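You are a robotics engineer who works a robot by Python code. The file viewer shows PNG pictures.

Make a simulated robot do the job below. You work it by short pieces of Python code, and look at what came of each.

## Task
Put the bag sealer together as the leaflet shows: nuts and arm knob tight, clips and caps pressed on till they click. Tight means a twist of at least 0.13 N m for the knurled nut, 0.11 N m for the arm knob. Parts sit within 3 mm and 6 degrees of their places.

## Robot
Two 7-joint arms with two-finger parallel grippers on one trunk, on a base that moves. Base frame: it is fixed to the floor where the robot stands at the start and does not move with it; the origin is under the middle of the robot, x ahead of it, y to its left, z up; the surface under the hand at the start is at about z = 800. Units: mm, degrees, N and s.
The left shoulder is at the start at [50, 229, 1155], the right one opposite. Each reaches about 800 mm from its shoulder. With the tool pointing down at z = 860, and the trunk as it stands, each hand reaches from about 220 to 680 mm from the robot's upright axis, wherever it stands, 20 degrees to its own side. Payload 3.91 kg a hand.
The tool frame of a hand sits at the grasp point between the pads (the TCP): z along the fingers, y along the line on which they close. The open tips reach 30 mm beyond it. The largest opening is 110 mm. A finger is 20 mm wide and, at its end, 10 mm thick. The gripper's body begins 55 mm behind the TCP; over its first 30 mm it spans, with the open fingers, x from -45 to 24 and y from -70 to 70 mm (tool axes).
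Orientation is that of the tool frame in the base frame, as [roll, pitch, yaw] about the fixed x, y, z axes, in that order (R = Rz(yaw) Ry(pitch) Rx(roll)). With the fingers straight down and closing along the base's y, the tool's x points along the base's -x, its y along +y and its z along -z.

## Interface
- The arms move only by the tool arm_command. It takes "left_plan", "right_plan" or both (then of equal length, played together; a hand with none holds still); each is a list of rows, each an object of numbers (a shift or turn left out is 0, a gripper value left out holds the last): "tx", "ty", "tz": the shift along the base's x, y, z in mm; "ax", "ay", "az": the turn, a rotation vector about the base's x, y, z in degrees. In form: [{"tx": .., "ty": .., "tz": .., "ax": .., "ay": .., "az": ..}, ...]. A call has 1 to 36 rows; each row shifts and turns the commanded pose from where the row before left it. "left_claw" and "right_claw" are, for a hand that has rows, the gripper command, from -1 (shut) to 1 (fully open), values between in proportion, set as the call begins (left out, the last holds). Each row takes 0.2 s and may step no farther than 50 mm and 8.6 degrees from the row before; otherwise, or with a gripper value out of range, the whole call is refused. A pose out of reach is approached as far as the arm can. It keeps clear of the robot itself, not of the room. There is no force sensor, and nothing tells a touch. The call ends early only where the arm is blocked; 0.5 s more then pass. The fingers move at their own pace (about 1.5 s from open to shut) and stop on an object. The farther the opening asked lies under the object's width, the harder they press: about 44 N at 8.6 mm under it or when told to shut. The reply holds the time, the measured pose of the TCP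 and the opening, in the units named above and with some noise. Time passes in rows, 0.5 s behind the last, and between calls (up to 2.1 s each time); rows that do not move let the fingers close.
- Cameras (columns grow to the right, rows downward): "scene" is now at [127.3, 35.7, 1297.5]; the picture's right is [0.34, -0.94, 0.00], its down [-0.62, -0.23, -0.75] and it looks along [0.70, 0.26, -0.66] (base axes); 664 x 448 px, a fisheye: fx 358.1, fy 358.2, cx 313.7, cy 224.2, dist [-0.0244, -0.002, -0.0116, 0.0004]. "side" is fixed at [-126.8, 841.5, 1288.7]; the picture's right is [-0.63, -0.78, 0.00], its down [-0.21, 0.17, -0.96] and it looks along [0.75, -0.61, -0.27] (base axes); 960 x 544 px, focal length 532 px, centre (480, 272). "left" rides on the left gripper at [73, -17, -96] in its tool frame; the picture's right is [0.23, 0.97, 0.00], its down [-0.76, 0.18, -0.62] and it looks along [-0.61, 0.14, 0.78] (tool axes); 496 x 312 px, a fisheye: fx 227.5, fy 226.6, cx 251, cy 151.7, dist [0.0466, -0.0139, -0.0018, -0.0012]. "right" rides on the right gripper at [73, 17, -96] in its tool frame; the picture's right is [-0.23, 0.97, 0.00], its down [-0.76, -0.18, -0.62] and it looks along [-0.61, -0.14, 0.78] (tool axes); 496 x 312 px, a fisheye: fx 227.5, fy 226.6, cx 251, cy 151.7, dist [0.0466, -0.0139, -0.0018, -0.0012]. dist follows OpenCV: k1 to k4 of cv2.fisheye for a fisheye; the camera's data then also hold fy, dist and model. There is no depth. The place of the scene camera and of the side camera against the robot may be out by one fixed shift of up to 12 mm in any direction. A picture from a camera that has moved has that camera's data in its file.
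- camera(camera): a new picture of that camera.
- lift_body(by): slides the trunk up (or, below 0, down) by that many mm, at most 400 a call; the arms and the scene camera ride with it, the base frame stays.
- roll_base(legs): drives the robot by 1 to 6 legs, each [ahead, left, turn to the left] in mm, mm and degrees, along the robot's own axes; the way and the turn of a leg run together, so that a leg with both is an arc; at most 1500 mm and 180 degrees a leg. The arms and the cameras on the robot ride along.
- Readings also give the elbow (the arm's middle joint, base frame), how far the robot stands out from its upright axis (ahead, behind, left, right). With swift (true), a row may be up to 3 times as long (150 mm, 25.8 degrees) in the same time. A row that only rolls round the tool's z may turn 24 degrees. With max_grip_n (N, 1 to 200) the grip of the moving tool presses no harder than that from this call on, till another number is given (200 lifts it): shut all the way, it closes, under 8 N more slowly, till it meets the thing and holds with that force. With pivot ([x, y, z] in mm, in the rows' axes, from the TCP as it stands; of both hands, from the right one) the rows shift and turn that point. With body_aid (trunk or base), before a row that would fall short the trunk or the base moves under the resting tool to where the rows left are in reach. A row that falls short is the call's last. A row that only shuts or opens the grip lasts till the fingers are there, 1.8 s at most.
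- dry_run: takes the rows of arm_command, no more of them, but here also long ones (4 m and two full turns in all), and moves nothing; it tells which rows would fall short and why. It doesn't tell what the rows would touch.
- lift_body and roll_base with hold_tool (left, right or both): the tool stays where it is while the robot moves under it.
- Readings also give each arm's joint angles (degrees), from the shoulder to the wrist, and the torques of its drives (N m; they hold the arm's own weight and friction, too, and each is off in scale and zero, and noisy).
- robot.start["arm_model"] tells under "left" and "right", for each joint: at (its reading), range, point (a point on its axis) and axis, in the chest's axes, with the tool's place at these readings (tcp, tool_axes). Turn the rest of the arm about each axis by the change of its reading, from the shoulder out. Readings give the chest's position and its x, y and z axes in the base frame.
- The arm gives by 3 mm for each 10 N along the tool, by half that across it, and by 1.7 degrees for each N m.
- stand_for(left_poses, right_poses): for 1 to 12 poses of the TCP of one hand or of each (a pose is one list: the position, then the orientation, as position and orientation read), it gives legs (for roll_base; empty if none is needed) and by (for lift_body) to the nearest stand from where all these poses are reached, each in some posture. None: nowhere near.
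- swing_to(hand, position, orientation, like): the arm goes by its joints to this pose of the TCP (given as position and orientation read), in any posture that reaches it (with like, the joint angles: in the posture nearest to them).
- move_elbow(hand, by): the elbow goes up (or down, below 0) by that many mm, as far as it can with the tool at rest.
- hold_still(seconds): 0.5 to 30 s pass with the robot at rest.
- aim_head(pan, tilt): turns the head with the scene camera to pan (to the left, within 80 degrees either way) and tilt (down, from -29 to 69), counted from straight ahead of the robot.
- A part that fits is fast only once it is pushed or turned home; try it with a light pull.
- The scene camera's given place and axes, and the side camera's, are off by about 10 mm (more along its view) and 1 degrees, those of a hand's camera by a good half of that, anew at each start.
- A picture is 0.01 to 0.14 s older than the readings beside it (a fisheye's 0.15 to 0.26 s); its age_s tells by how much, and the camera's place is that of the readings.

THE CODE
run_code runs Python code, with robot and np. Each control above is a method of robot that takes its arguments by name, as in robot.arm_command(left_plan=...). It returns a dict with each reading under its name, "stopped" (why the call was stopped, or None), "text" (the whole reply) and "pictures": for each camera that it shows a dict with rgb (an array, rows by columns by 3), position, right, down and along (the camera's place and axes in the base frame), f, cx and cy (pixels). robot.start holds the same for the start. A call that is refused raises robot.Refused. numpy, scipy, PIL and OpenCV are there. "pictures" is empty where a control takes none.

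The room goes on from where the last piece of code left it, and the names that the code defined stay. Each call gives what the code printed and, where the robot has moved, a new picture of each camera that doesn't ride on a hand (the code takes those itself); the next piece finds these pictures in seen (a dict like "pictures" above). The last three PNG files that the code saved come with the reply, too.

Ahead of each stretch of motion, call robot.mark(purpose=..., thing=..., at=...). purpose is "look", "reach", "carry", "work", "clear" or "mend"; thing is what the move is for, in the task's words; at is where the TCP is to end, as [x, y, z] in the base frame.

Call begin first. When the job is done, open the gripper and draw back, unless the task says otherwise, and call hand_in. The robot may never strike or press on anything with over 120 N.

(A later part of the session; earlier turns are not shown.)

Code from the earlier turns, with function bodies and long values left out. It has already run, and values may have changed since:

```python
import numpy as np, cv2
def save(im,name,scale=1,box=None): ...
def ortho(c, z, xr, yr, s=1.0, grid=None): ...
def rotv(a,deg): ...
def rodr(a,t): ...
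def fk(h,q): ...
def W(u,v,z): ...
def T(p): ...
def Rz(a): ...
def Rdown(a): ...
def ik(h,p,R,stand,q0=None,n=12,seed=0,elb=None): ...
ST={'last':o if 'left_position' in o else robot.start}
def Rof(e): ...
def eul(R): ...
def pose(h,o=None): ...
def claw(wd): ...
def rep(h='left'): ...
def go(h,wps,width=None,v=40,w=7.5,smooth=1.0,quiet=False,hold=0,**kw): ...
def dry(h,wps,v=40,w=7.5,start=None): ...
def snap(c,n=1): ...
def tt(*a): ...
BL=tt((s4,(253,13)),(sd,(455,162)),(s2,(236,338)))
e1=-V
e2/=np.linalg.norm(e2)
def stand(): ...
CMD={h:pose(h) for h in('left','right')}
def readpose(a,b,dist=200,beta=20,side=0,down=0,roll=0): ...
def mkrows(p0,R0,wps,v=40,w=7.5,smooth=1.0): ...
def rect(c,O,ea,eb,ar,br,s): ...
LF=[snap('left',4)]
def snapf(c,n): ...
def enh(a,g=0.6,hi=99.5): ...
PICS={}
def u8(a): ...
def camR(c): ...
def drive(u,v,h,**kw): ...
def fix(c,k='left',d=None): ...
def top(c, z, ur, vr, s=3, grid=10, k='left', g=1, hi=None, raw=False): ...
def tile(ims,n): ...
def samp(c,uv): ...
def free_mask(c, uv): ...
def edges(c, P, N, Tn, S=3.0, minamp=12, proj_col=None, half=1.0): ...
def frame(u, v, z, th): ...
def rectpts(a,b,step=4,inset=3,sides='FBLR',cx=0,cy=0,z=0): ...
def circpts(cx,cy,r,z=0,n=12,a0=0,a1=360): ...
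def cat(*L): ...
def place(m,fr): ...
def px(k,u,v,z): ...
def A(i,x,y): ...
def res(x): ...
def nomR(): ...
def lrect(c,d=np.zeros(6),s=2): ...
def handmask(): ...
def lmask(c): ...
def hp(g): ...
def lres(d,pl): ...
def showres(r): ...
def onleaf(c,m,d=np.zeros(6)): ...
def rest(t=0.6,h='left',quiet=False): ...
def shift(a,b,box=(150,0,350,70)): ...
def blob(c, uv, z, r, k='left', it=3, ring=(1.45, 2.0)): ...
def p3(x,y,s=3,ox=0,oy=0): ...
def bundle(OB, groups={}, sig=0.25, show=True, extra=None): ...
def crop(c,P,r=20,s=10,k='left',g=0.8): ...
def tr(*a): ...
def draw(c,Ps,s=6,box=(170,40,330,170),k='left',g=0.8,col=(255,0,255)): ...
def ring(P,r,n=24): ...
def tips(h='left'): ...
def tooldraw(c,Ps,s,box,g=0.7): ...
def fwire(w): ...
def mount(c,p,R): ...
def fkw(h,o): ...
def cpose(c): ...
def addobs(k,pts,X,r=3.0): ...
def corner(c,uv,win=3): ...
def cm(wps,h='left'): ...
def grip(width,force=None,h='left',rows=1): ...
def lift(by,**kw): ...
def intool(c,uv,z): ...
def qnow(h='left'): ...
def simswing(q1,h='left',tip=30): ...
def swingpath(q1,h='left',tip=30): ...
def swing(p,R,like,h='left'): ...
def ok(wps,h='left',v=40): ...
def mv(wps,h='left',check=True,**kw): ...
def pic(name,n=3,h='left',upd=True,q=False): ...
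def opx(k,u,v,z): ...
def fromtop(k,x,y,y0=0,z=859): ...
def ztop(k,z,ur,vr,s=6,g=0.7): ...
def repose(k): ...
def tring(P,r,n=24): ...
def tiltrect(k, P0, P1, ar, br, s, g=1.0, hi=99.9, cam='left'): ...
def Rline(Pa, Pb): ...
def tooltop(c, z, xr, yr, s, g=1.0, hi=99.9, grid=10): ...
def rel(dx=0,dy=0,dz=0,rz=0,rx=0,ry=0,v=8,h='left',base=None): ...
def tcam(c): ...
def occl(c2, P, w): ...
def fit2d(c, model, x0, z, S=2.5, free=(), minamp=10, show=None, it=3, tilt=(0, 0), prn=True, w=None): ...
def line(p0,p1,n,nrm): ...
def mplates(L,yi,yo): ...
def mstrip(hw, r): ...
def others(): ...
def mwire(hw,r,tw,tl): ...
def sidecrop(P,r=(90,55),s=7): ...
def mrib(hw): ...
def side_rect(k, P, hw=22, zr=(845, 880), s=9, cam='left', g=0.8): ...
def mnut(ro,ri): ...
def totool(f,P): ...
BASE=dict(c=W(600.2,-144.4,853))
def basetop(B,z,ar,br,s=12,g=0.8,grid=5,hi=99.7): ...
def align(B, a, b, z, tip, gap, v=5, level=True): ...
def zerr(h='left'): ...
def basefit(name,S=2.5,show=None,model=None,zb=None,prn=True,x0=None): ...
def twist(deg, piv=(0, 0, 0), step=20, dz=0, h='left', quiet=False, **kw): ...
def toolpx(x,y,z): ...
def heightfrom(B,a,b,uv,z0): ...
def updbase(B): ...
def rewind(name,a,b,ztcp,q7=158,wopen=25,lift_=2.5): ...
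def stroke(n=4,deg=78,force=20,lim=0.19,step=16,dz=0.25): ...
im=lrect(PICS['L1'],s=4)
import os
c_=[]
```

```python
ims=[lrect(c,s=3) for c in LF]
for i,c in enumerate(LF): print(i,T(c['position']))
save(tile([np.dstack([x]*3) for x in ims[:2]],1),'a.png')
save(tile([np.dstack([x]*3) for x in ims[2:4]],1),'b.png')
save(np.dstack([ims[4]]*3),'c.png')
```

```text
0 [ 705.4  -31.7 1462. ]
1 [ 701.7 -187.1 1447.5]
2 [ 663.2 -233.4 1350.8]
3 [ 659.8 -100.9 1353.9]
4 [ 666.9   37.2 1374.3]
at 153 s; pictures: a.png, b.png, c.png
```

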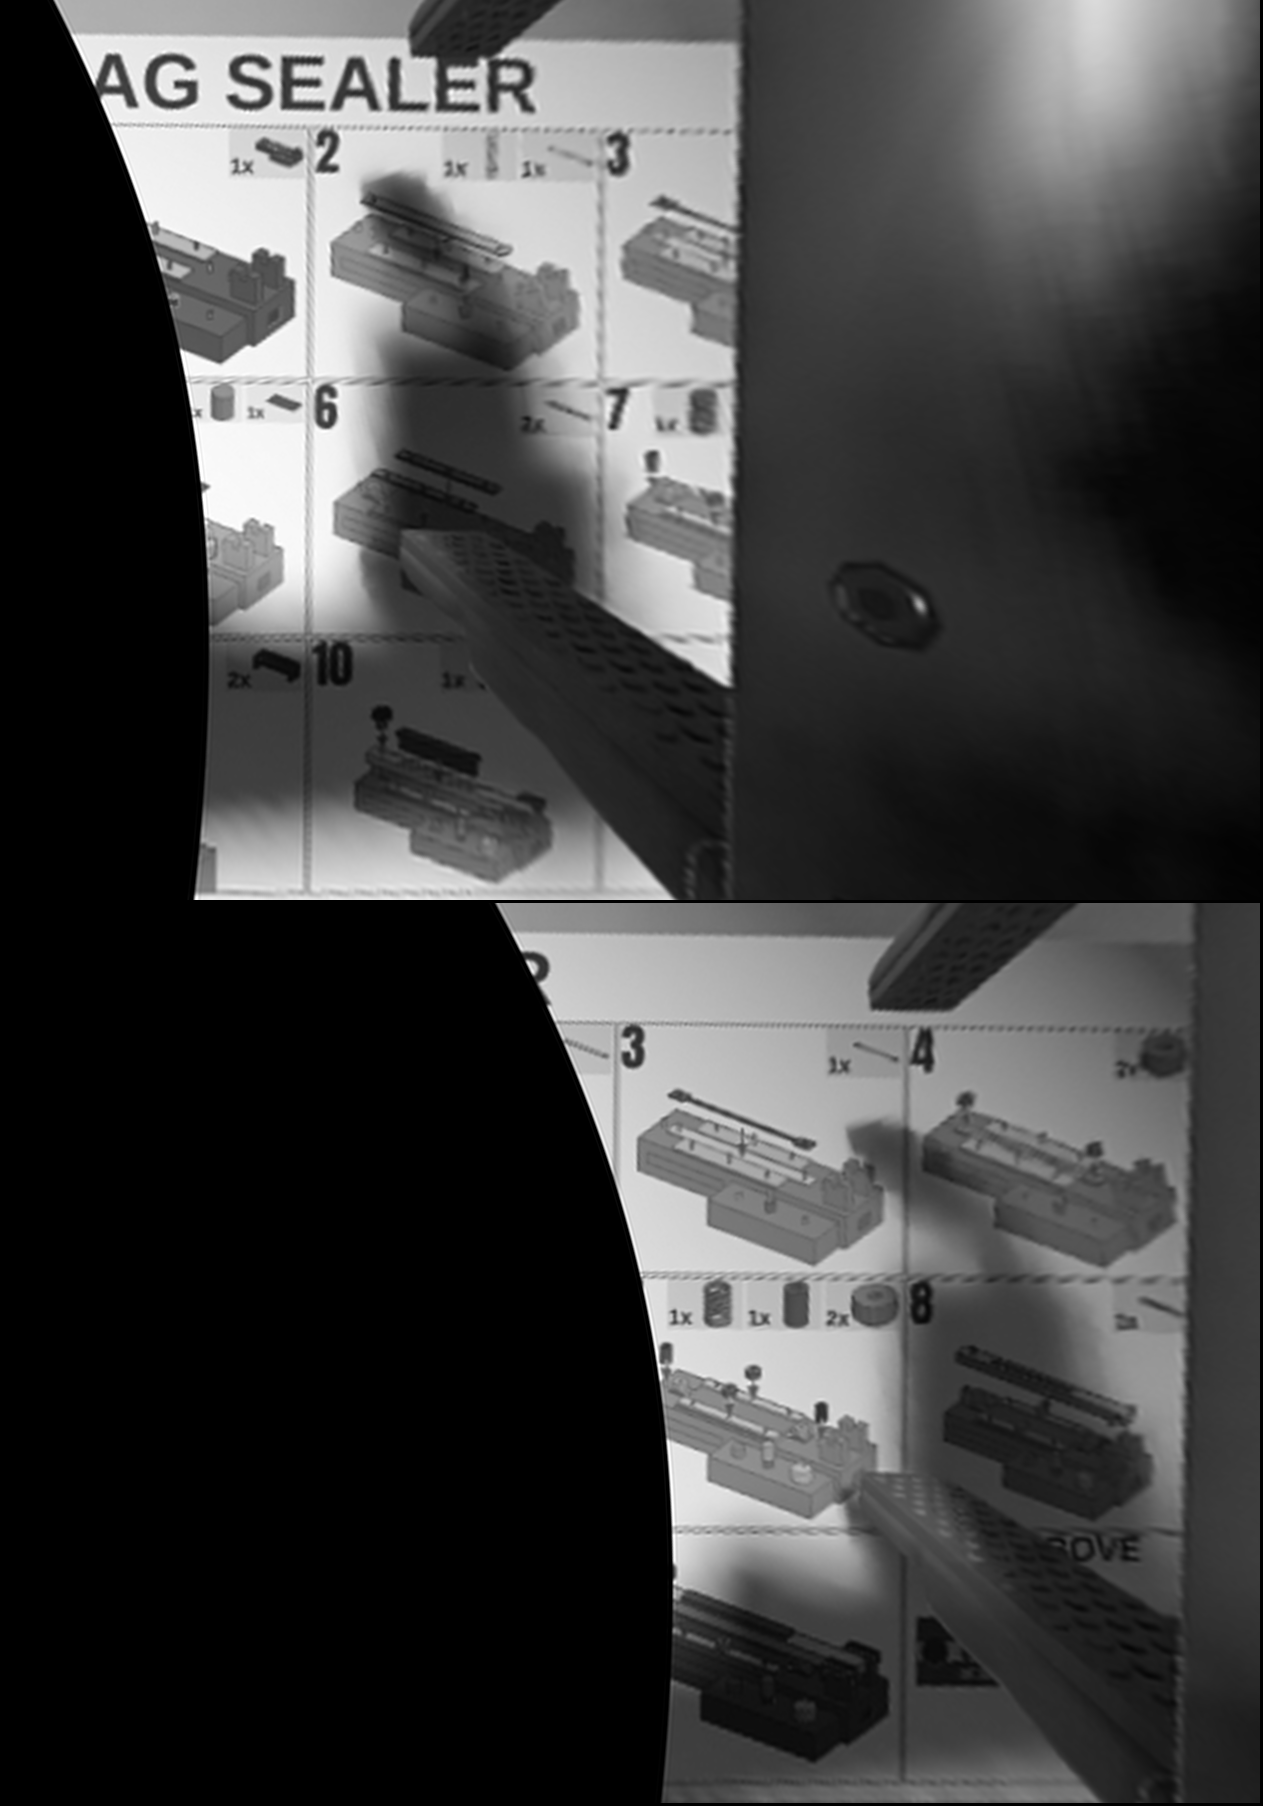

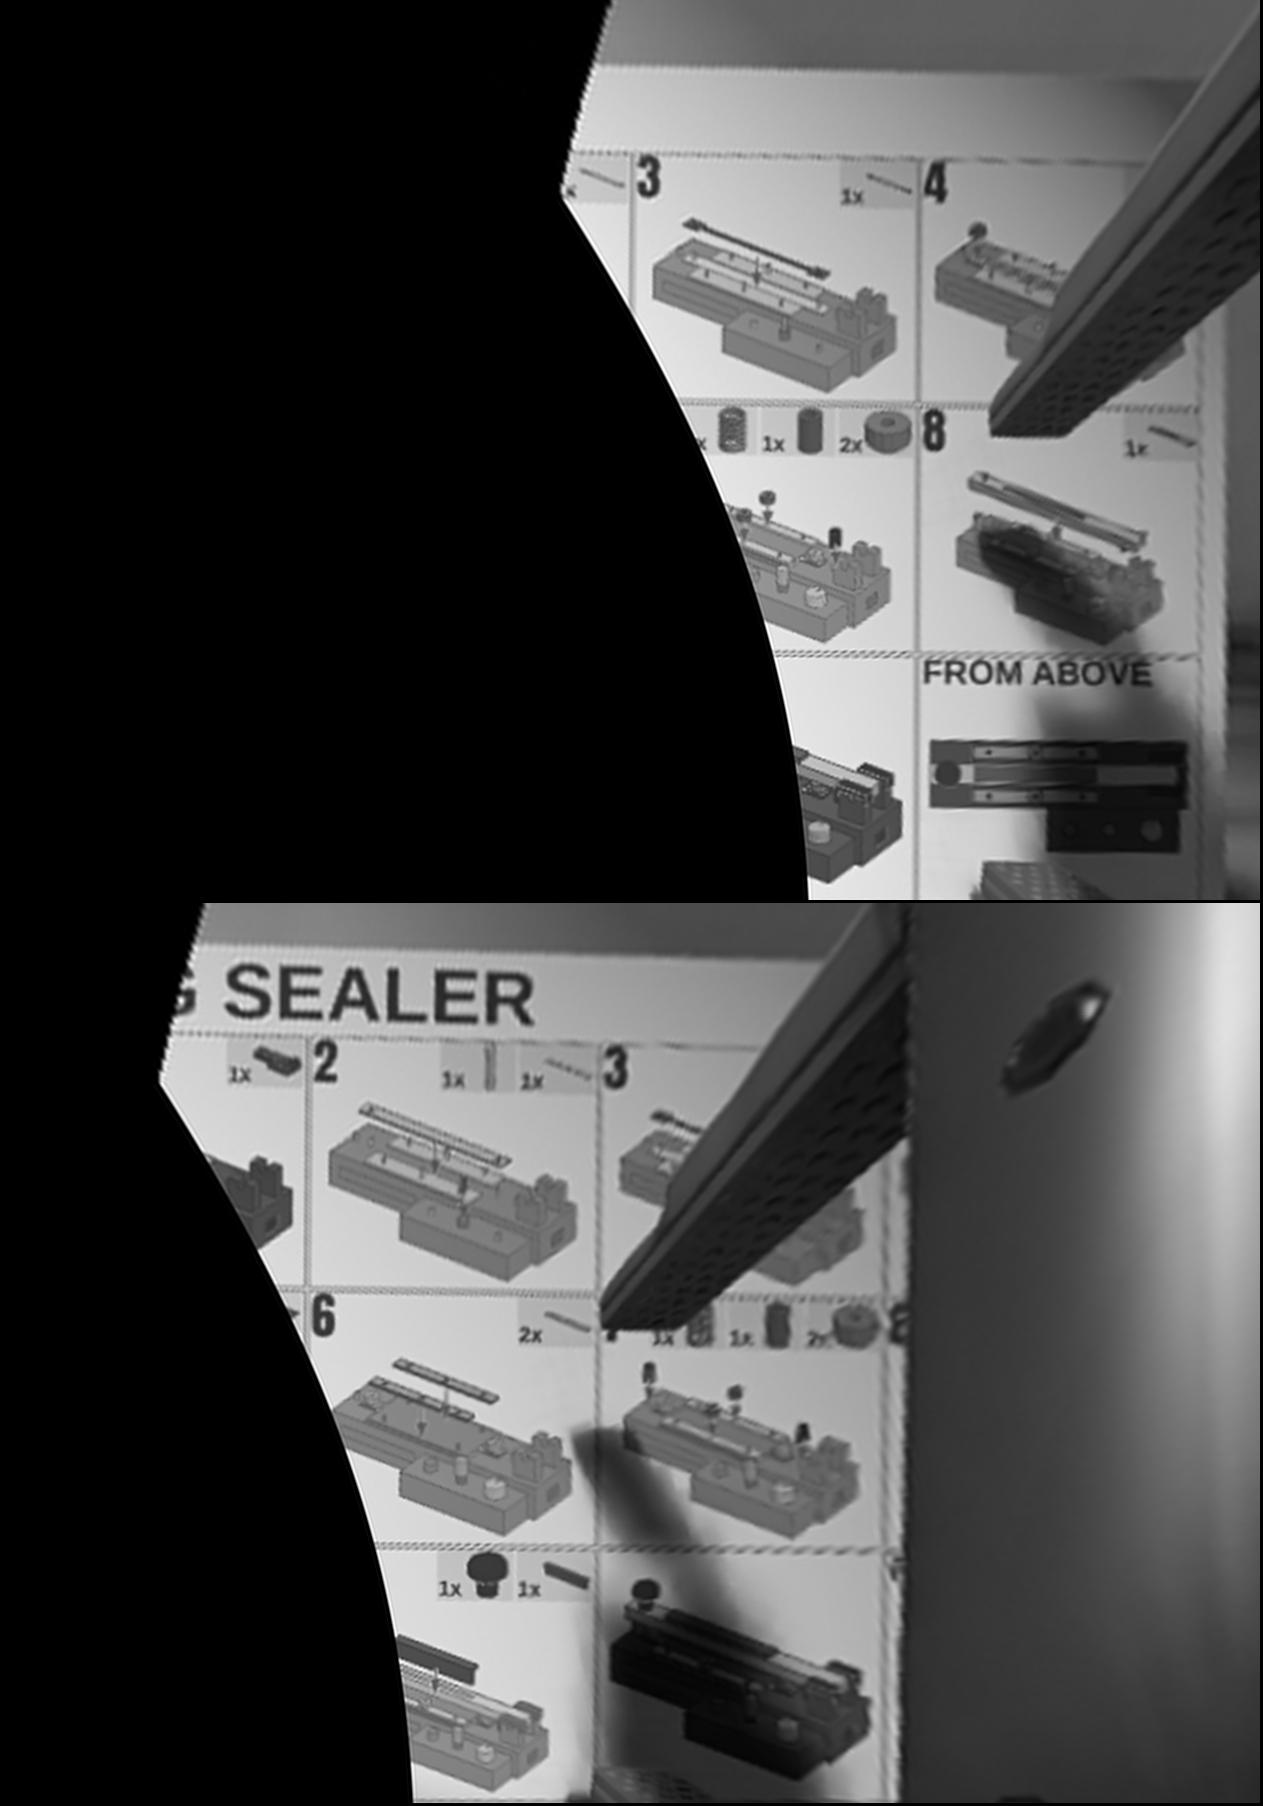

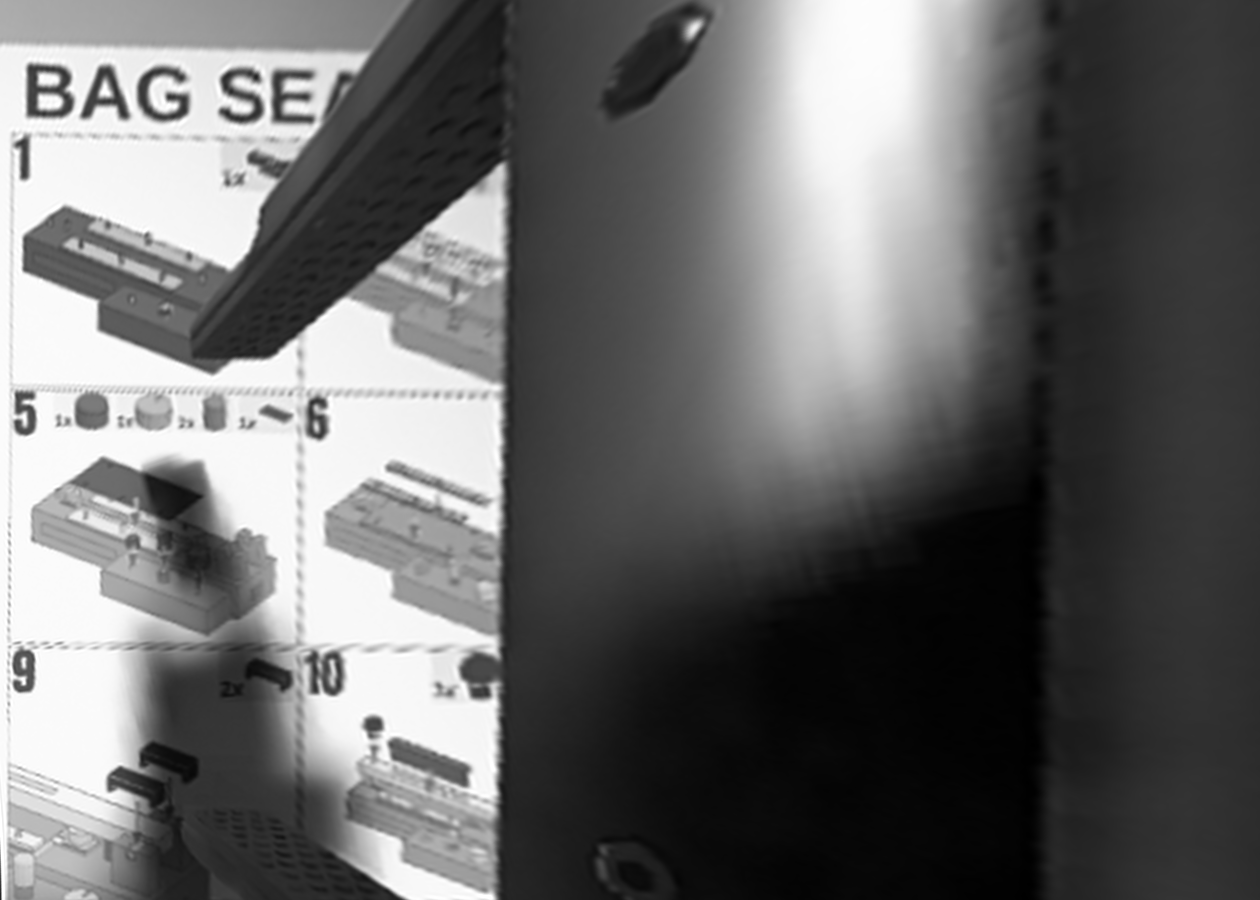

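```python
robot.mark(purpose='work',thing='knurled nut',at=[float(x) for x in pose('left')[0]])
go('left',[rel(dz=1.0)],width=25,hold=2)
f=pic('c2',upd=False)
twist(-180,step=23.5);go('left',[],hold=1,quiet=True)
f=pic('c3',upd=False)
twist(-(158-qnow()[6]),step=23.5);go('left',[],hold=1,quiet=True)
f=pic('c4',upd=False)
Bs={k:basefit(k) for k in('c2','c3','c4')}
save(tile([basetop(Bs[k],868,(80,135),(-25,25),s=10) for k in Bs],3),'a.png')
```

```text
t=153.7 uvz=[601.5 -44.5 893.4] err=[-1.   0.3 -2.5] rerr=[-0.06, 0.17, 0.15] yaw=-56.70 w=24.7 q=[68.4, 60.3, -74.3, 111.3, 78.7, -90.9, -154.2] elb=[ 544.6  250.5 1082.6] tq=[10.15, 3.92, 5.3, 1.03, 0.04, 0.07, -0.06] stop=None
[c2] uvz=[602.12, -44.86, 893.33] yaw=-56.61 lean(u,v)=[0.27, 0.12] off=[-0.5 -0.1 -2.5] cam-read=[ 0.8  0.2 -0.3]
twist -180: t=155.9 J7=25.4 tq567=[-0.09, -0.14, 0.01] err=[-1.1  1.3 -1.2] z=894.7 yawerr=0.35 w=24.7
[c3] uvz=[602.14, -44.71, 894.37] yaw=123.44 lean(u,v)=[0.19, 0.27] off=[-0.4  0.1 -1.5] cam-read=[ 1.3 -1.2 -0.7]
twist -132.7: t=157.9 J7=157.2 tq567=[0.07, 0.1, 0.02] err=[-0.8 -0.  -3. ] z=892.9 yawerr=0.35 w=24.7
[c4] uvz=[602.53, -45.2, 893.61] yaw=-103.98 lean(u,v)=[0.4, 0.31] off=[-0.1 -0.4 -2.3] cam-read=[1.5 0.6 1. ]
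fit [83.17, 57.85, -143.88, 11.75, 39.97] +- [0.06, 0.04, 0.04, 0.03, 0.05] n 92 med px 0.09
  [c2] base centre [599.77, -146.05, 855.2] turn vs table 2.72
fit [-82.76, -58.34, 36.1, 10.92, 40.2] +- [0.07, 0.08, 0.07, 0.2, 0.05] n 43 med px 0.07
  [c3] base centre [599.2, -145.74, 855.2] turn vs table 2.66
fit [98.83, -21.42, 168.75, 11.52, 39.71] +- [0.05, 0.11, 0.1, 0.08, 0.05] n 61 med px 0.11
  [c4] base centre [599.71, -146.07, 855.2] turn vs table 2.73
at 158 s; pictures: scene, side, a.png
```

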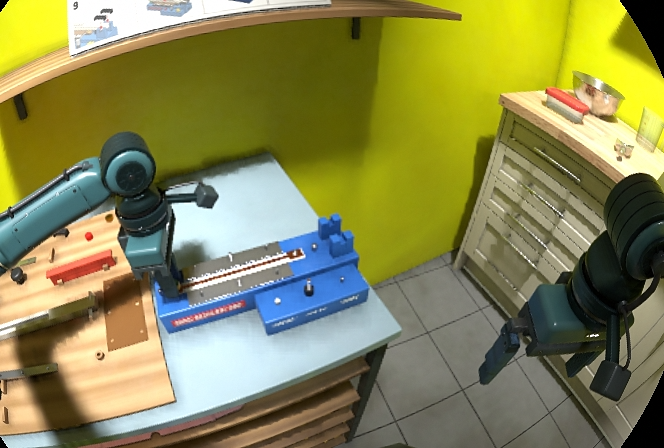

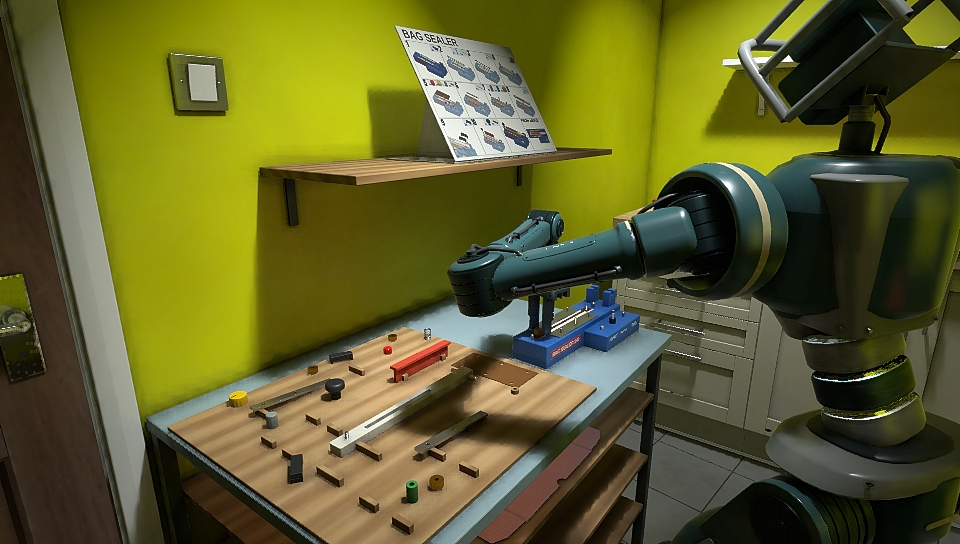

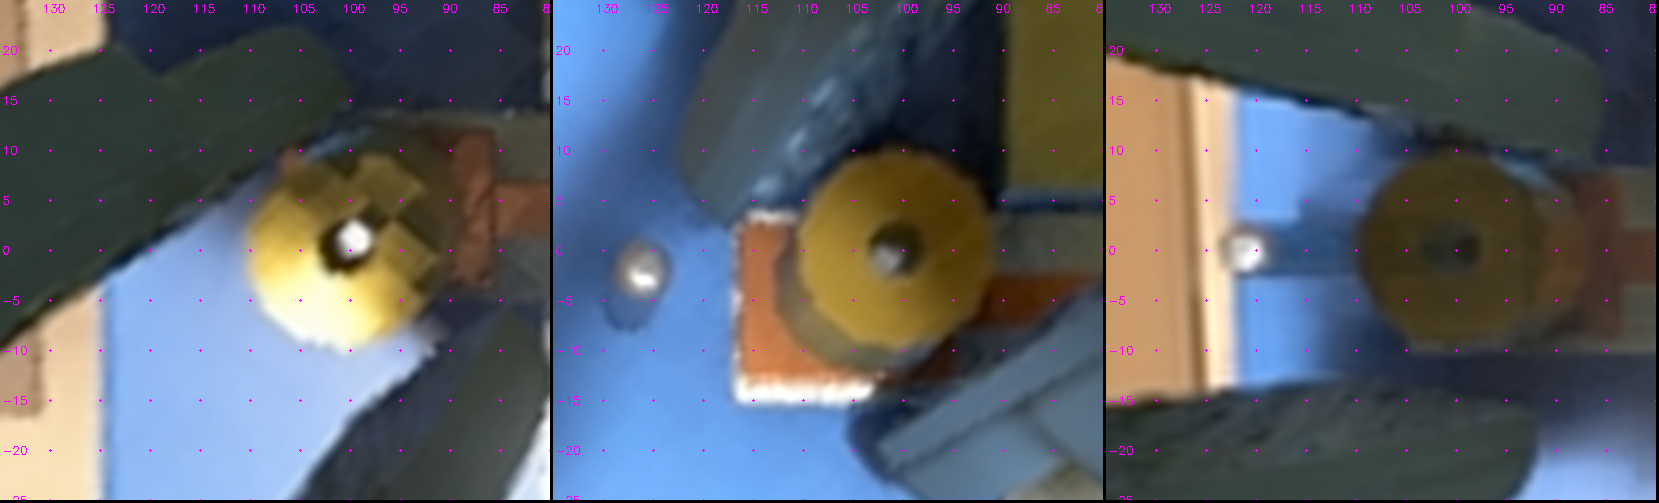

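```python
CMD['left']=(CMD['left'][0]-np.array([0,0,2.3]),CMD['left'][1])
ims=[]
th0=BASE['th'];c0=BASE['c'].copy()
for k in ['n5','n6','n7','n8','n9','n10','n11','n12','n13','c1']:
    f=PICS[k];p,R=cpose(f);x=T(R[:,0])
    print(k,'t',f['o']['time'],'tcp',T(p),'yaw',round(np.degrees(np.arctan2(x[1],x[0])),1),'w',f['w'])
    try:
        BASE['th']=1.0;BASE['c']=W(600,-145,855.2)
        B_=basefit(k,S=4,prn=False);updbase(B_);B_=basefit(k,prn=False);Bs[k]=B_
        im=basetop(B_,868,(85,120),(-17.5,17.5),s=10);cv2.putText(im,k,(300,340),0,0.6,(255,0,0),2);ims.append(im)
    except Exception as e: print(e)
updbase(Bs['c4'])
save(tile(ims,5),'a.png')
```

```text
n5 t 110.7 tcp [599.8 -41.4 896. ] yaw -104.8 w 18.8
  [n5] base centre [600.04, -143.66, 855.2] turn vs table -0.18
  [n5] base centre [600.03, -143.65, 855.2] turn vs table -0.17
n6 t 113.5 tcp [599.9 -44.9 893. ] yaw 111.3 w 17.8
  [n6] base centre [595.7, -143.7, 855.2] turn vs table 2.04
  [n6] base centre [595.75, -143.74, 855.2] turn vs table 2.0
n7 t 116.5 tcp [598.3 -42.3 894.5] yaw -63.1 w 17.8
  [n7] base centre [595.0, -144.81, 855.2] turn vs table 2.39
  [n7] base centre [594.98, -144.8, 855.2] turn vs table 2.4
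n8 t 121.0 tcp [598.1 -44.7 894.5] yaw -98.0 w 24.6
  [n8] base centre [599.6, -144.99, 855.2] turn vs table -0.28
  [n8] base centre [599.64, -144.99, 855.2] turn vs table -0.32
n9 t 128.3 tcp [599.9 -42.4 892.9] yaw -58.2 w 17.6
  [n9] base centre [601.51, -145.34, 855.2] turn vs table 0.07
  [n9] base centre [601.47, -145.32, 855.2] turn vs table 0.07
n10 t 132.5 tcp [601.4 -43.2 895.7] yaw -104.5 w 24.7
  [n10] base centre [600.37, -144.62, 855.2] turn vs table 0.15
  [n10] base centre [600.29, -144.63, 855.2] turn vs table 0.15
n11 t 144.0 tcp [601.4 -45.  892.9] yaw -104.6 w 25.7
  [n11] base centre [600.16, -146.34, 855.2] turn vs table 2.88
  [n11] base centre [600.22, -146.38, 855.2] turn vs table 2.85
n12 t 152.0 tcp [603.3 -44.1 892.6] yaw -56.4 w 17.8
  [n12] base centre [599.94, -146.61, 855.2] turn vs table 2.45
  [n12] base centre [600.63, -146.63, 855.2] turn vs table 2.52
n13 t 153.0 tcp [603.4 -44.  892.6] yaw -56.5 w 17.8
  [n13] base centre [600.61, -145.15, 855.2] turn vs table 2.5
  [n13] base centre [600.55, -146.55, 855.2] turn vs table 2.57
c1 t 153.0 tcp [603.4 -44.  892.6] yaw -56.5 w 17.8
  [c1] base centre [600.57, -146.58, 855.2] turn vs table 2.49
  [c1] base centre [600.6, -146.57, 855.2] turn vs table 2.54
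at 158 s; pictures: a.png
```

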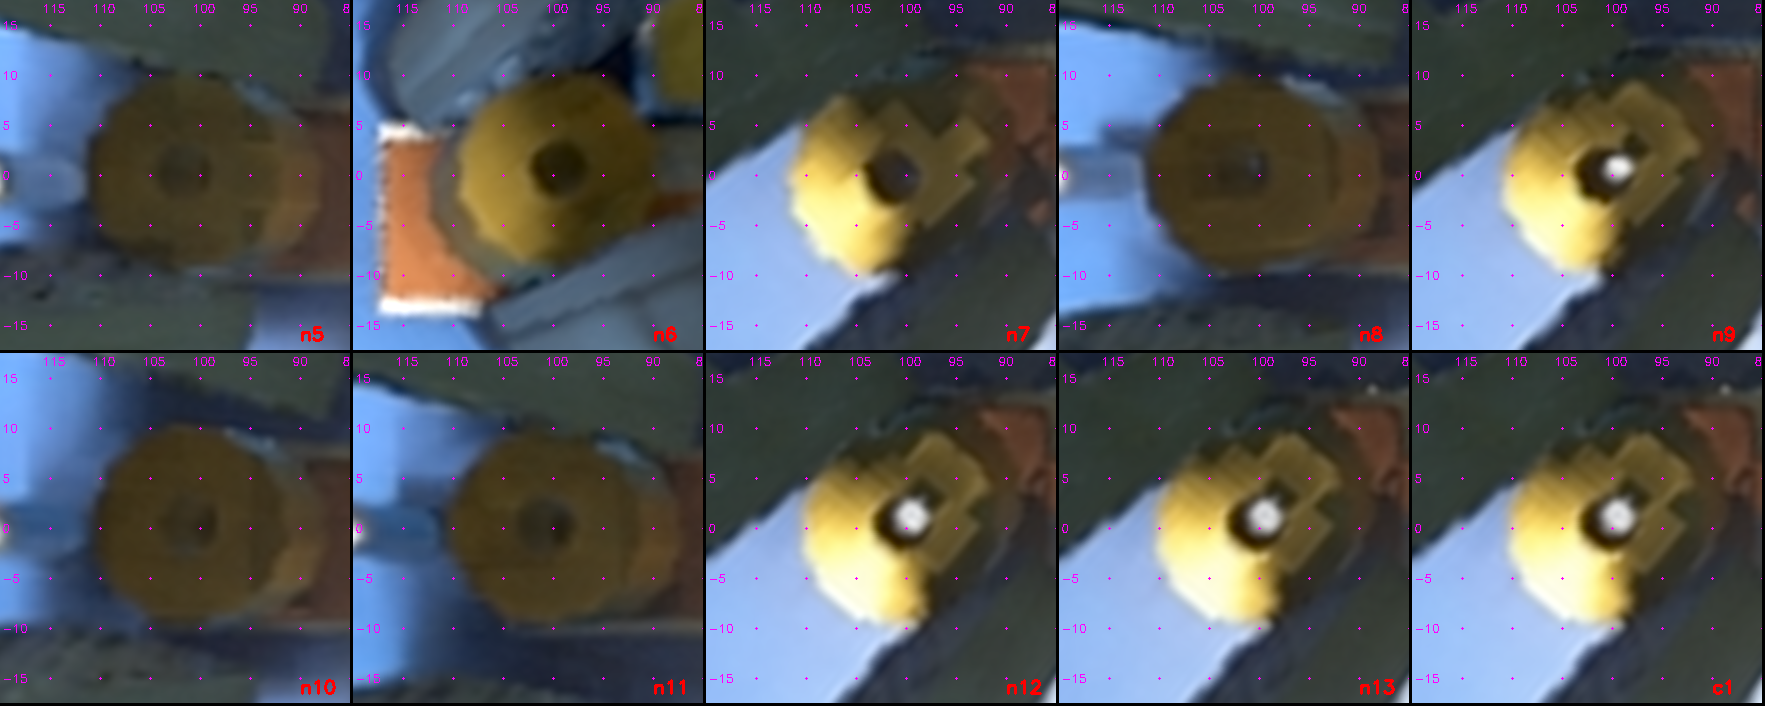

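```python
for k in('c1','c2','c3','c4'): print(k,Bs[k](100.6,0.1,868).round(2),'peg',Bs[k](125.3,0,863).round(2),Bs[k].th, T(cpose(PICS[k])[0]))
# axis of rotation in tool frame: point c fixed; nut = c + Rz(th) d
A_=[];y_=[]
for k in('c2','c3','c4'):
    R2=Rz(Bs[k].th)[:2,:2];A_.append(np.c_[np.eye(2),R2]);y_.append(Bs[k](100.6,0.1,868)[:2])
s_=np.linalg.lstsq(np.vstack(A_),np.concatenate(y_),rcond=None);print(s_[0],np.vstack(A_)@s_[0]-np.concatenate(y_))
```

```text
c1 [ 2.8 -0.2 24.6] peg [-17.3 -14.6  29.7] -143.99602154635127 [603.4 -44.  892.6]
c2 [ 2.  -1.6 25.3] peg [-18.  -16.1  30.4] -143.88269532435723 [602.1 -44.9 893.3]
c3 [-1.5  1.1 26.4] peg [18.5 15.5 31.5] 36.09643742123101 [602.1 -44.7 894.4]
c4 [ 0.1 -2.  25.6] peg [-24.1   3.   30.8] 168.7506323336088 [602.5 -45.2 893.6]
[ 0.1 -0.1 -0.5  2. ] [-0.2  0.1  0.1  0.1  0.2 -0.2]
at 158 s; pictures: none, as the robot has not moved
```

```python
go('left',[rel(0.1,-1.9,-0.6)],quiet=True)
print(stroke(n=2,deg=158,force=15,step=23,dz=0.35))
f=pic('c5',upd=False);B5=basefit('c5');print(B5(100.6,0.1,867.3))
save(basetop(B5,867.3,(80,135),(-25,25),s=10),'a.png')
```

```text
twist 158: t=161.6 J7=-0.6 tq567=[0.22, -0.06, -0.02] err=[-0.8  1.8  0.6] z=894.4 yawerr=-0.05 w=18.0
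twist 158: t=163.4 J7=-157.9 tq567=[0.72, -0.42, -0.08] err=[-0.5 -0.2  1.3] z=894.8 yawerr=-0.05 w=18.0
False
[c5] uvz=[604.58, -45.69, 894.28] yaw=-60.16 lean(u,v)=[0.42, 0.14] off=[ 0.2 -0.3  0.8] cam-read=[ 1.   0.7 -1.2]
fit [83.08, 56.39, -145.65, 11.0, 40.66] +- [0.06, 0.04, 0.05, 0.03, 0.06] n 88 med px 0.1
  [c5] base centre [597.29, -145.73, 855.2] turn vs table 4.51
[ 0.1 -0.5 27. ]
at 163 s; pictures: scene, side, a.png
```

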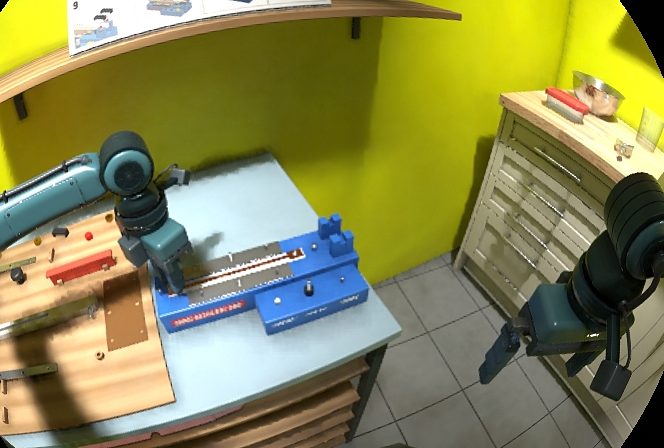

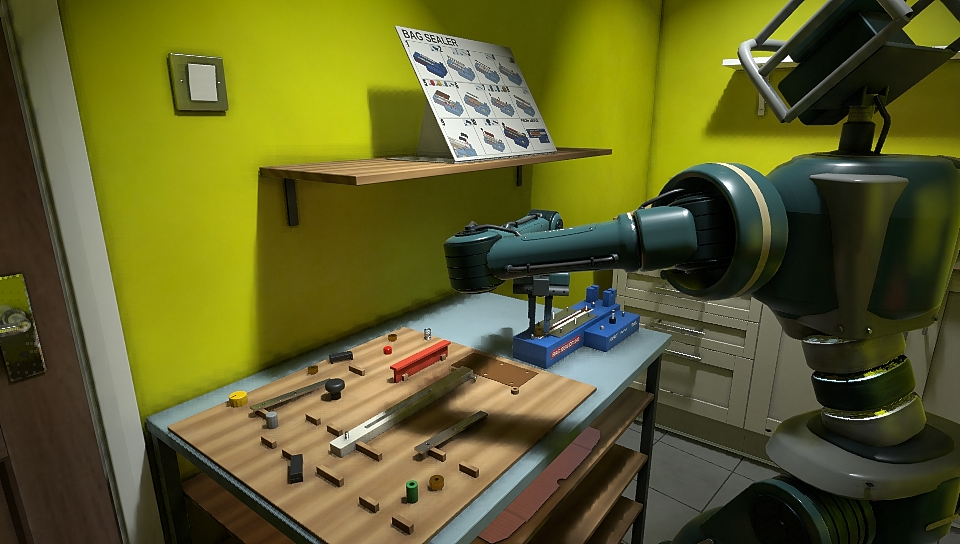

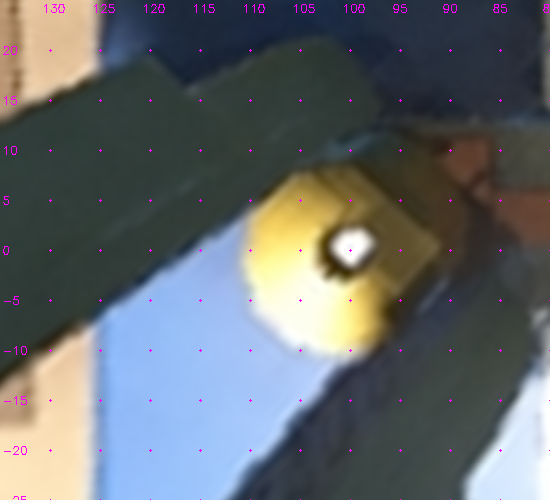

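```python
def bfit(name,S=(4,2),prn=True,show=None):
    for s_ in S:
        B=basefit(name,S=s_,model=lambda:mplates(83.5,11.55,39.75),prn=prn and s_==S[-1],show=show if s_==S[-1] else None);updbase(B)
    Bs[name]=B;return B
updbase(Bs['c4']);sh=[];B5=bfit('c5',show=sh);print(B5(100.6,0.1,867.3))
save(basetop(B5,867.3,(80,135),(-25,25),s=10),'a.png')
save(tooldraw(PICS['c5'],sh[0],3,(0,0,496,312)),'b.png')
```

```text
[c5] base centre [596.53, -145.64, 855.2] turn vs table 4.61
fit [82.58, 57.11, -145.57] +- [0.05, 0.04, 0.05] n 92 med px 0.16
  [c5] base centre [596.42, -145.65, 855.2] turn vs table 4.59
[-0.3  0.1 27. ]
at 163 s; pictures: a.png, b.png
```

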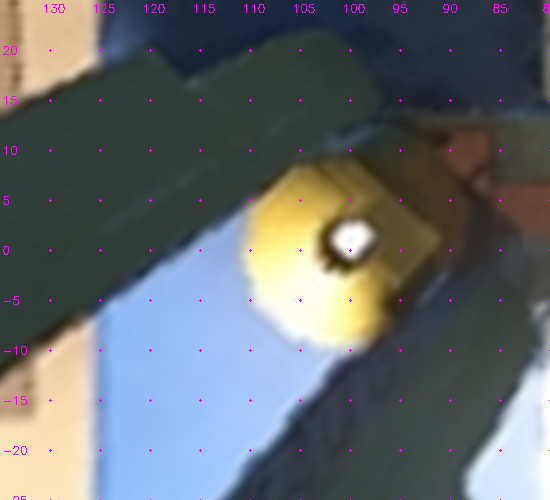

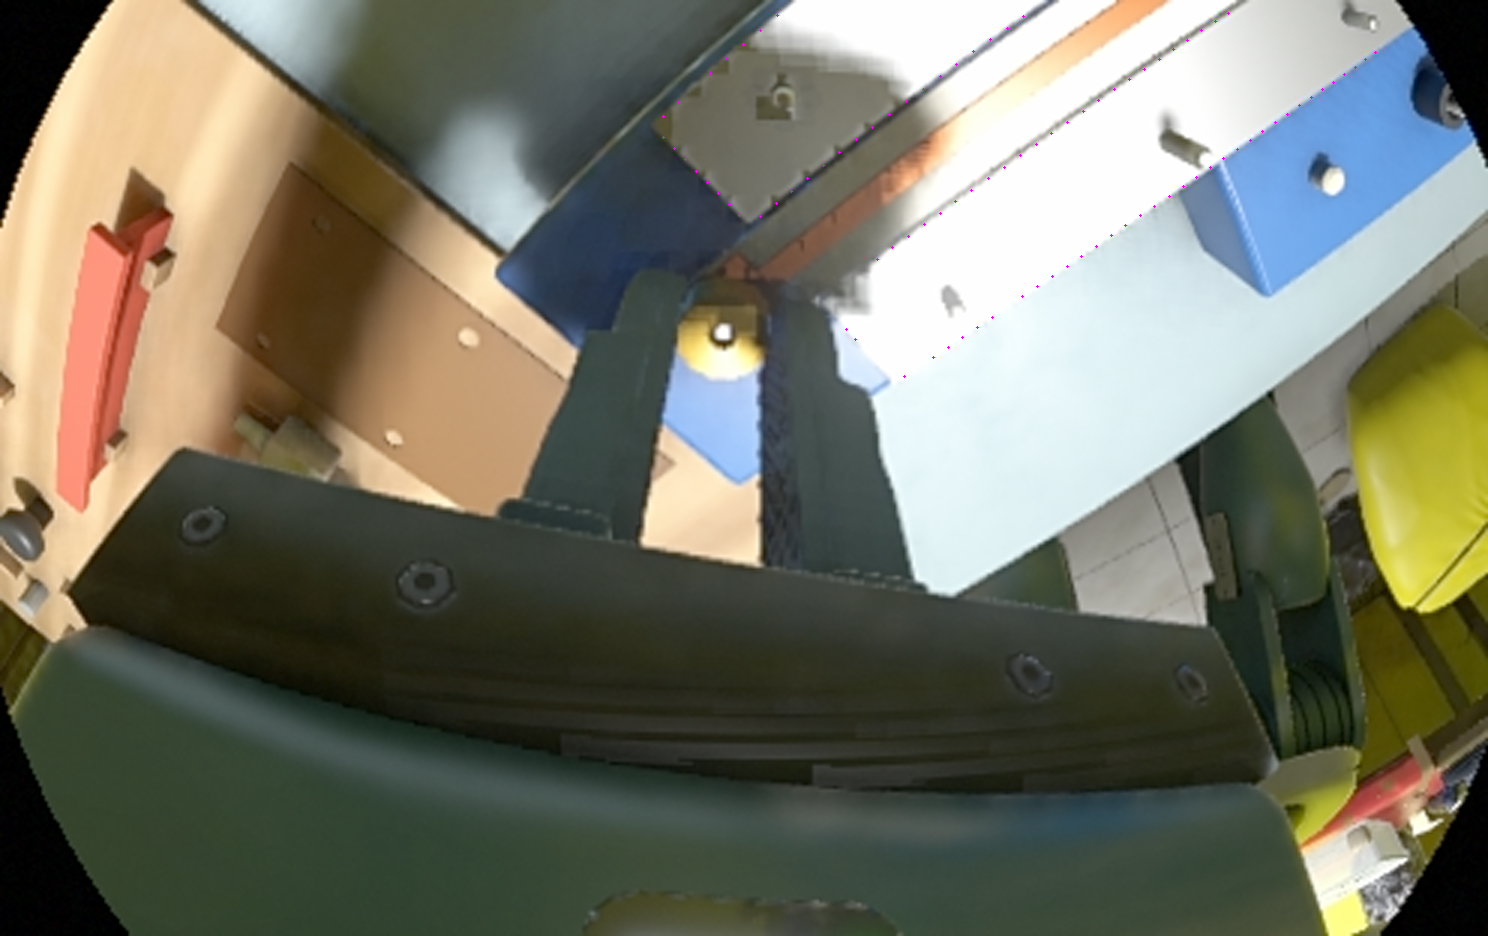

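```python
updbase(Bs['c4'])
def nuth(B,a0,b0,z0,r=9.6,show=None):
    t=B(a0,b0,z0);n=B(a0,b0,z0+1)-t;tilt=(-n[0]/n[2],-n[1]/n[2])
    x=fit2d(B.f,lambda:cat(circpts(0,0,r,n=30,a0=100,a1=260),circpts(0,0,2.9,n=12)),[t[0],t[1],0],t[2],S=1.5,minamp=4,prn=False,show=show)
    c=tcam(B.f)['position'];P=np.array([x[0],x[1],t[2]]);d=P-c
    s=np.linalg.lstsq(np.c_[d,-n],t-P,rcond=None)[0];res=P+s[0]*d-(t+s[1]*n)
    return z0+s[1],res
def rew(name,a,b,zn,q7=158,wopen=25,lift_=1.0):
    go('left',[rel(dz=-lift_)] if lift_ else [],width=wopen,hold=0 if lift_ else 1,quiet=True)
    p,R=CMD['left'];deg=q7-qnow()[6];n=int(np.ceil(abs(deg)/23.5));ax=-R[:,2]*deg/n
    o=robot.arm_command(left_plan=[dict(ax=float(ax[0]),ay=float(ax[1]),az=float(ax[2]))]*n+[dict(tx=0)]);ST['last']=o
    CMD['left']=(p,rodr(R[:,2],np.radians(-deg))@R)
    f=pic(name,upd=False,q=True);B=bfit(name,prn=False);z,res=nuth(B,a,b,zn);t=B(a,b,z)
    print('  nut top',round(z,2),res.round(2),'in tool',t.round(2).tolist(),'tcp z',round(cpose(f)[0][2],1),'read',pose('left')[0][2],'t',o['time'])
    return B,z,t
for k in('n5','n8','n10','n11','c2','c3','c4'): print(k,nuth(Bs[k],100.6,0.1,868))
B,z,t=rew('c6',100.6,0.1,867.3)
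save(basetop(B,z,(80,135),(-25,25),s=10),'a.png')
```

```text
n5 (np.float64(870.592367718885), array([ 0. ,  0.1, -0. ]))
n8 (np.float64(870.3624717845626), array([-0. , -0.1,  0. ]))
n10 (np.float64(869.4395884143701), array([-0. , -0.3,  0. ]))
n11 (np.float64(868.7243818087322), array([ 0.,  0., -0.]))
c2 (np.float64(868.7231859016908), array([ 0. ,  0.2, -0. ]))
c3 (np.float64(868.2921252282244), array([0. , 0.1, 0. ]))
c4 (np.float64(867.6616603653333), array([ 0.,  0., -0.]))
  [c6] base centre [611.79, -146.48, 855.2] turn vs table -4.11
  [c6] base centre [611.79, -146.51, 855.2] turn vs table -4.13
  nut top 867.43 [-0.  -0.3  0. ] in tool [0.47, -0.94, 28.39] tcp z 895.8 read 895.6 t 167.1
at 167 s; pictures: scene, side, a.png
```

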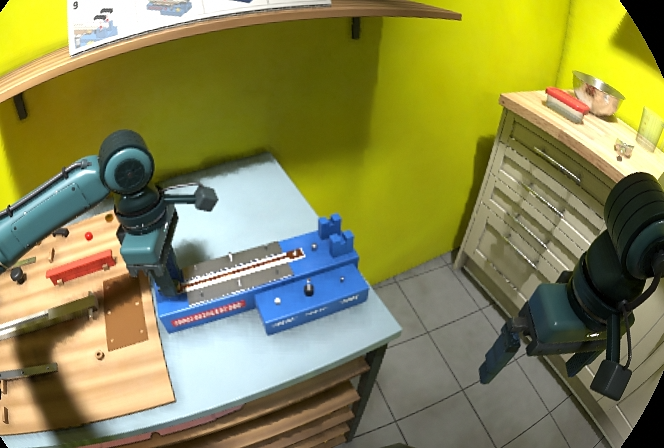

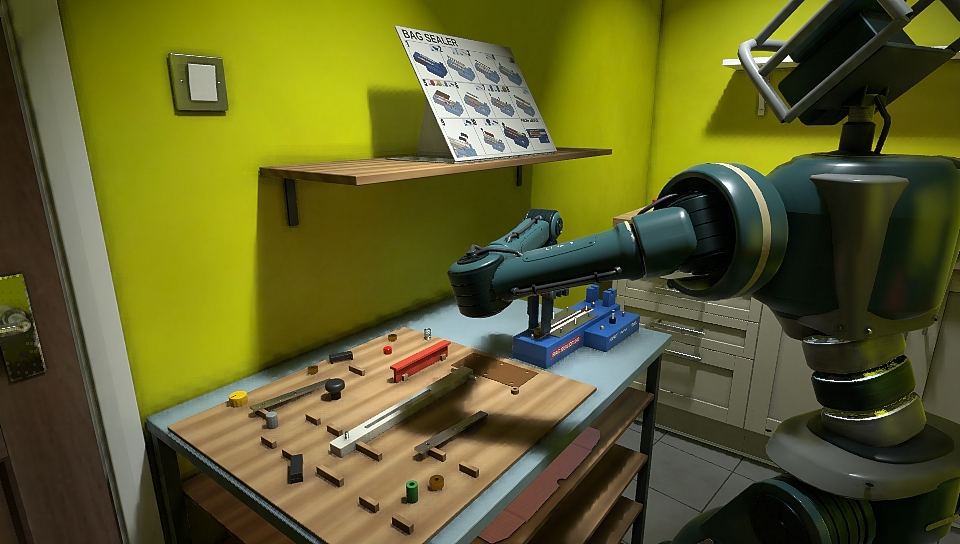

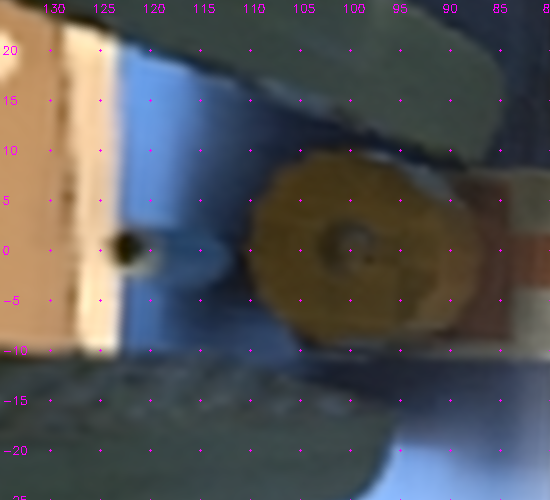

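```python
updbase(Bs['c4'])
def look(name,a,b,zn):
    f=pic(name,upd=False,q=True);B=bfit(name,prn=False);z,res=nuth(B,a,b,zn);t=B(a,b,z)
    print('  nut top',round(z,2),res.round(2),'in tool',t.round(2).tolist(),'tcp z',round(cpose(f)[0][2],1),'read',pose('left')[0][2],'t',ST['last']['time'])
    return B,z,t
def rew(name,a,b,zn,q7=158,wopen=25,lift_=1.0):
    go('left',[rel(dz=-lift_)] if lift_ else [],width=wopen,hold=0 if lift_ else 1,quiet=True)
    twist(-(q7-qnow()[6]),step=23.5,quiet=True);go('left',[],hold=1,quiet=True)
    return look(name,a,b,zn)
B,z,t=look('c6',100.6,0.1,867.3)
save(basetop(B,z,(80,135),(-25,25),s=10),'a.png')
```

```text
[c6] base centre [611.73, -146.47, 855.2] turn vs table -4.07
  [c6] base centre [611.78, -146.47, 855.2] turn vs table -4.11
  nut top 867.33 [-0.  -0.3  0. ] in tool [0.43, -0.96, 28.48] tcp z 895.8 read 895.6 t 167.1
at 167 s; pictures: a.png
```

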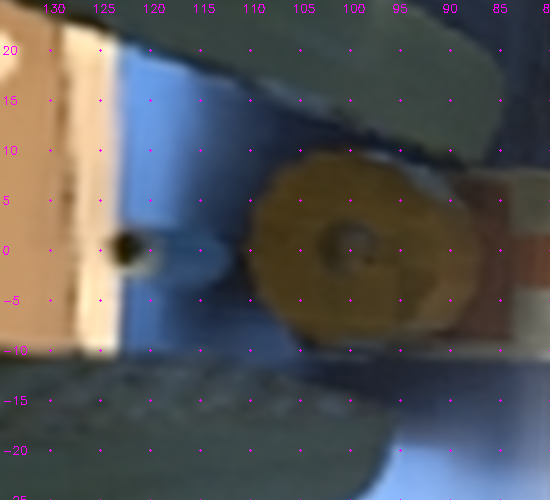

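```python
updbase(Bs['c4'])
go('left',[rel(t[0],t[1],1.6)],quiet=True)
tight=stroke(n=2,deg=158,force=15,step=23,dz=0.3,lim=0.16)
if not tight:
    B,z,t=rew('c7',100.6,0.1,866.7)
    save(basetop(B,z,(80,135),(-25,25),s=10),'a.png')
```

```text
twist 158: t=170.6 J7=-0.5 tq567=[-0.04, -0.08, 0.08] err=[-0.4  1.   1.6] z=894.2 yawerr=-0.05 w=18.9
twist 158: t=172.6 J7=-158.1 tq567=[0.1, 0.02, -0.1] err=[-0.4  1.1  1.9] z=894.2 yawerr=0.15 w=18.4
  [c7] base centre [599.77, -146.21, 855.2] turn vs table 2.68
  [c7] base centre [599.71, -146.19, 855.2] turn vs table 2.73
  nut top 867.53 [-0.  -0.1  0. ] in tool [-0.24, 0.85, 27.54] tcp z 895.1 read 894.9 t 176.7
at 177 s; pictures: scene, side, a.png
```

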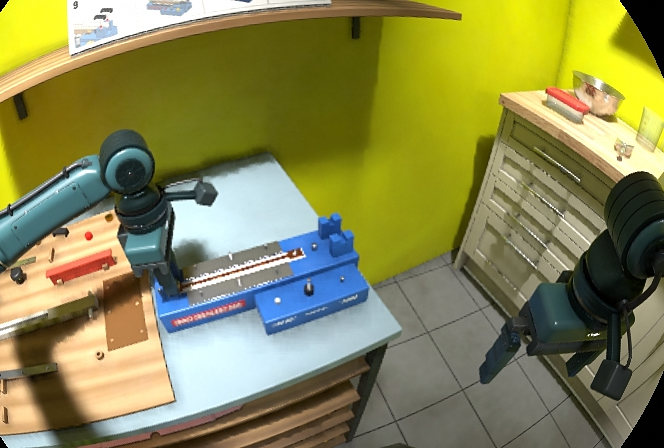

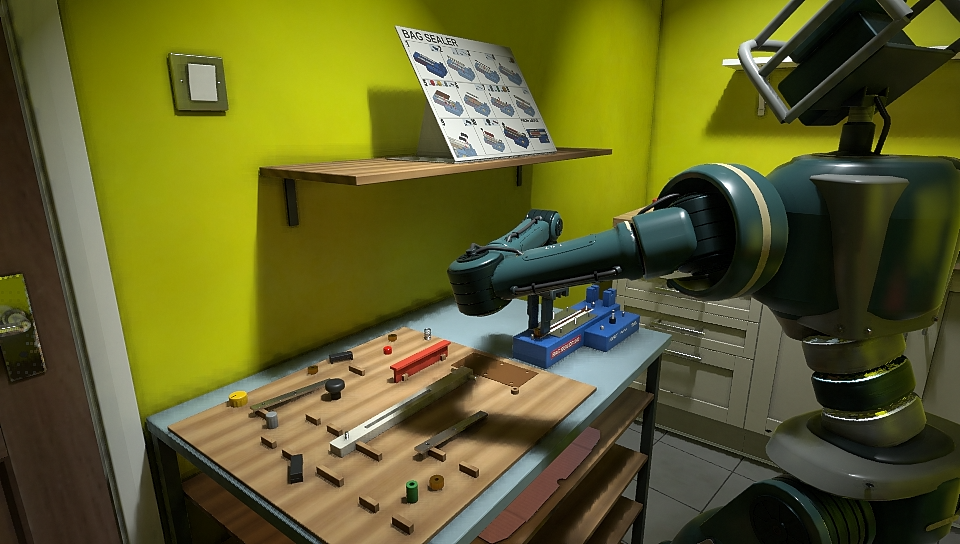

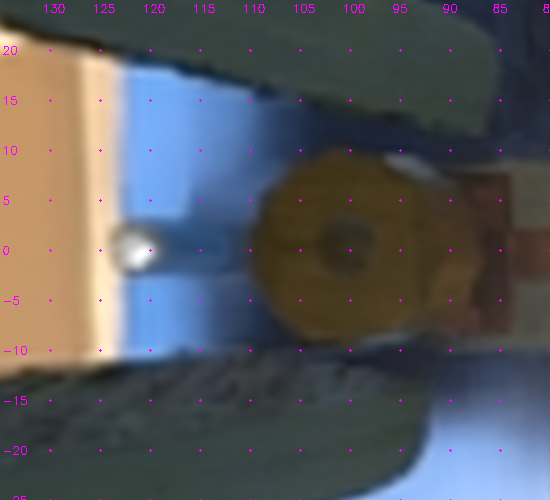

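```python
def radial(B,a0,b0,z,r=9.6,ang=np.arange(-100,101,2.)):
    o=B(a0,b0,z);ea=B(a0+1,b0,z)-o;eb=B(a0,b0+1,z)-o
    N=np.cos(np.radians(ang))[:,None]*ea+np.sin(np.radians(ang))[:,None]*eb;Tn=-np.sin(np.radians(ang))[:,None]*ea+np.cos(np.radians(ang))[:,None]*eb
    M,n2,okk,off=edges(tcam(B.f),o+N*r,N,Tn,1.5,3,half=0.3);return ang,off+r,okk
import matplotlib;matplotlib.use('Agg');import matplotlib.pyplot as plt
fig,ax=plt.subplots(6,1,figsize=(10,10))
ims=[]
for i,(k,z_) in enumerate([('n8',870.4),('n10',869.4),('n11',868.7),('c4',867.8),('c6',867.4),('c7',867.5)]):
    an,r_,okk=radial(Bs[k],100.6,0.1,z_);ax[i].plot(an[okk],r_[okk],'.-');ax[i].set_ylabel(k);ax[i].set_ylim(8.5,10.7);ax[i].grid()
    ims.append(basetop(Bs[k],z_,(86,114),(-13,13),s=16,g=0.6))
fig.savefig('a.png');save(tile(ims,3),'b.png')
```

```text
Traceback (most recent call last):
  File "code99", line 6, in <module>
    import matplotlib;matplotlib.use('Agg');import matplotlib.pyplot as plt
    ^^^^^^^^^^^^^^^^^
ModuleNotFoundError: No module named 'matplotlib'
at 177 s; pictures: none, as the robot has not moved
```

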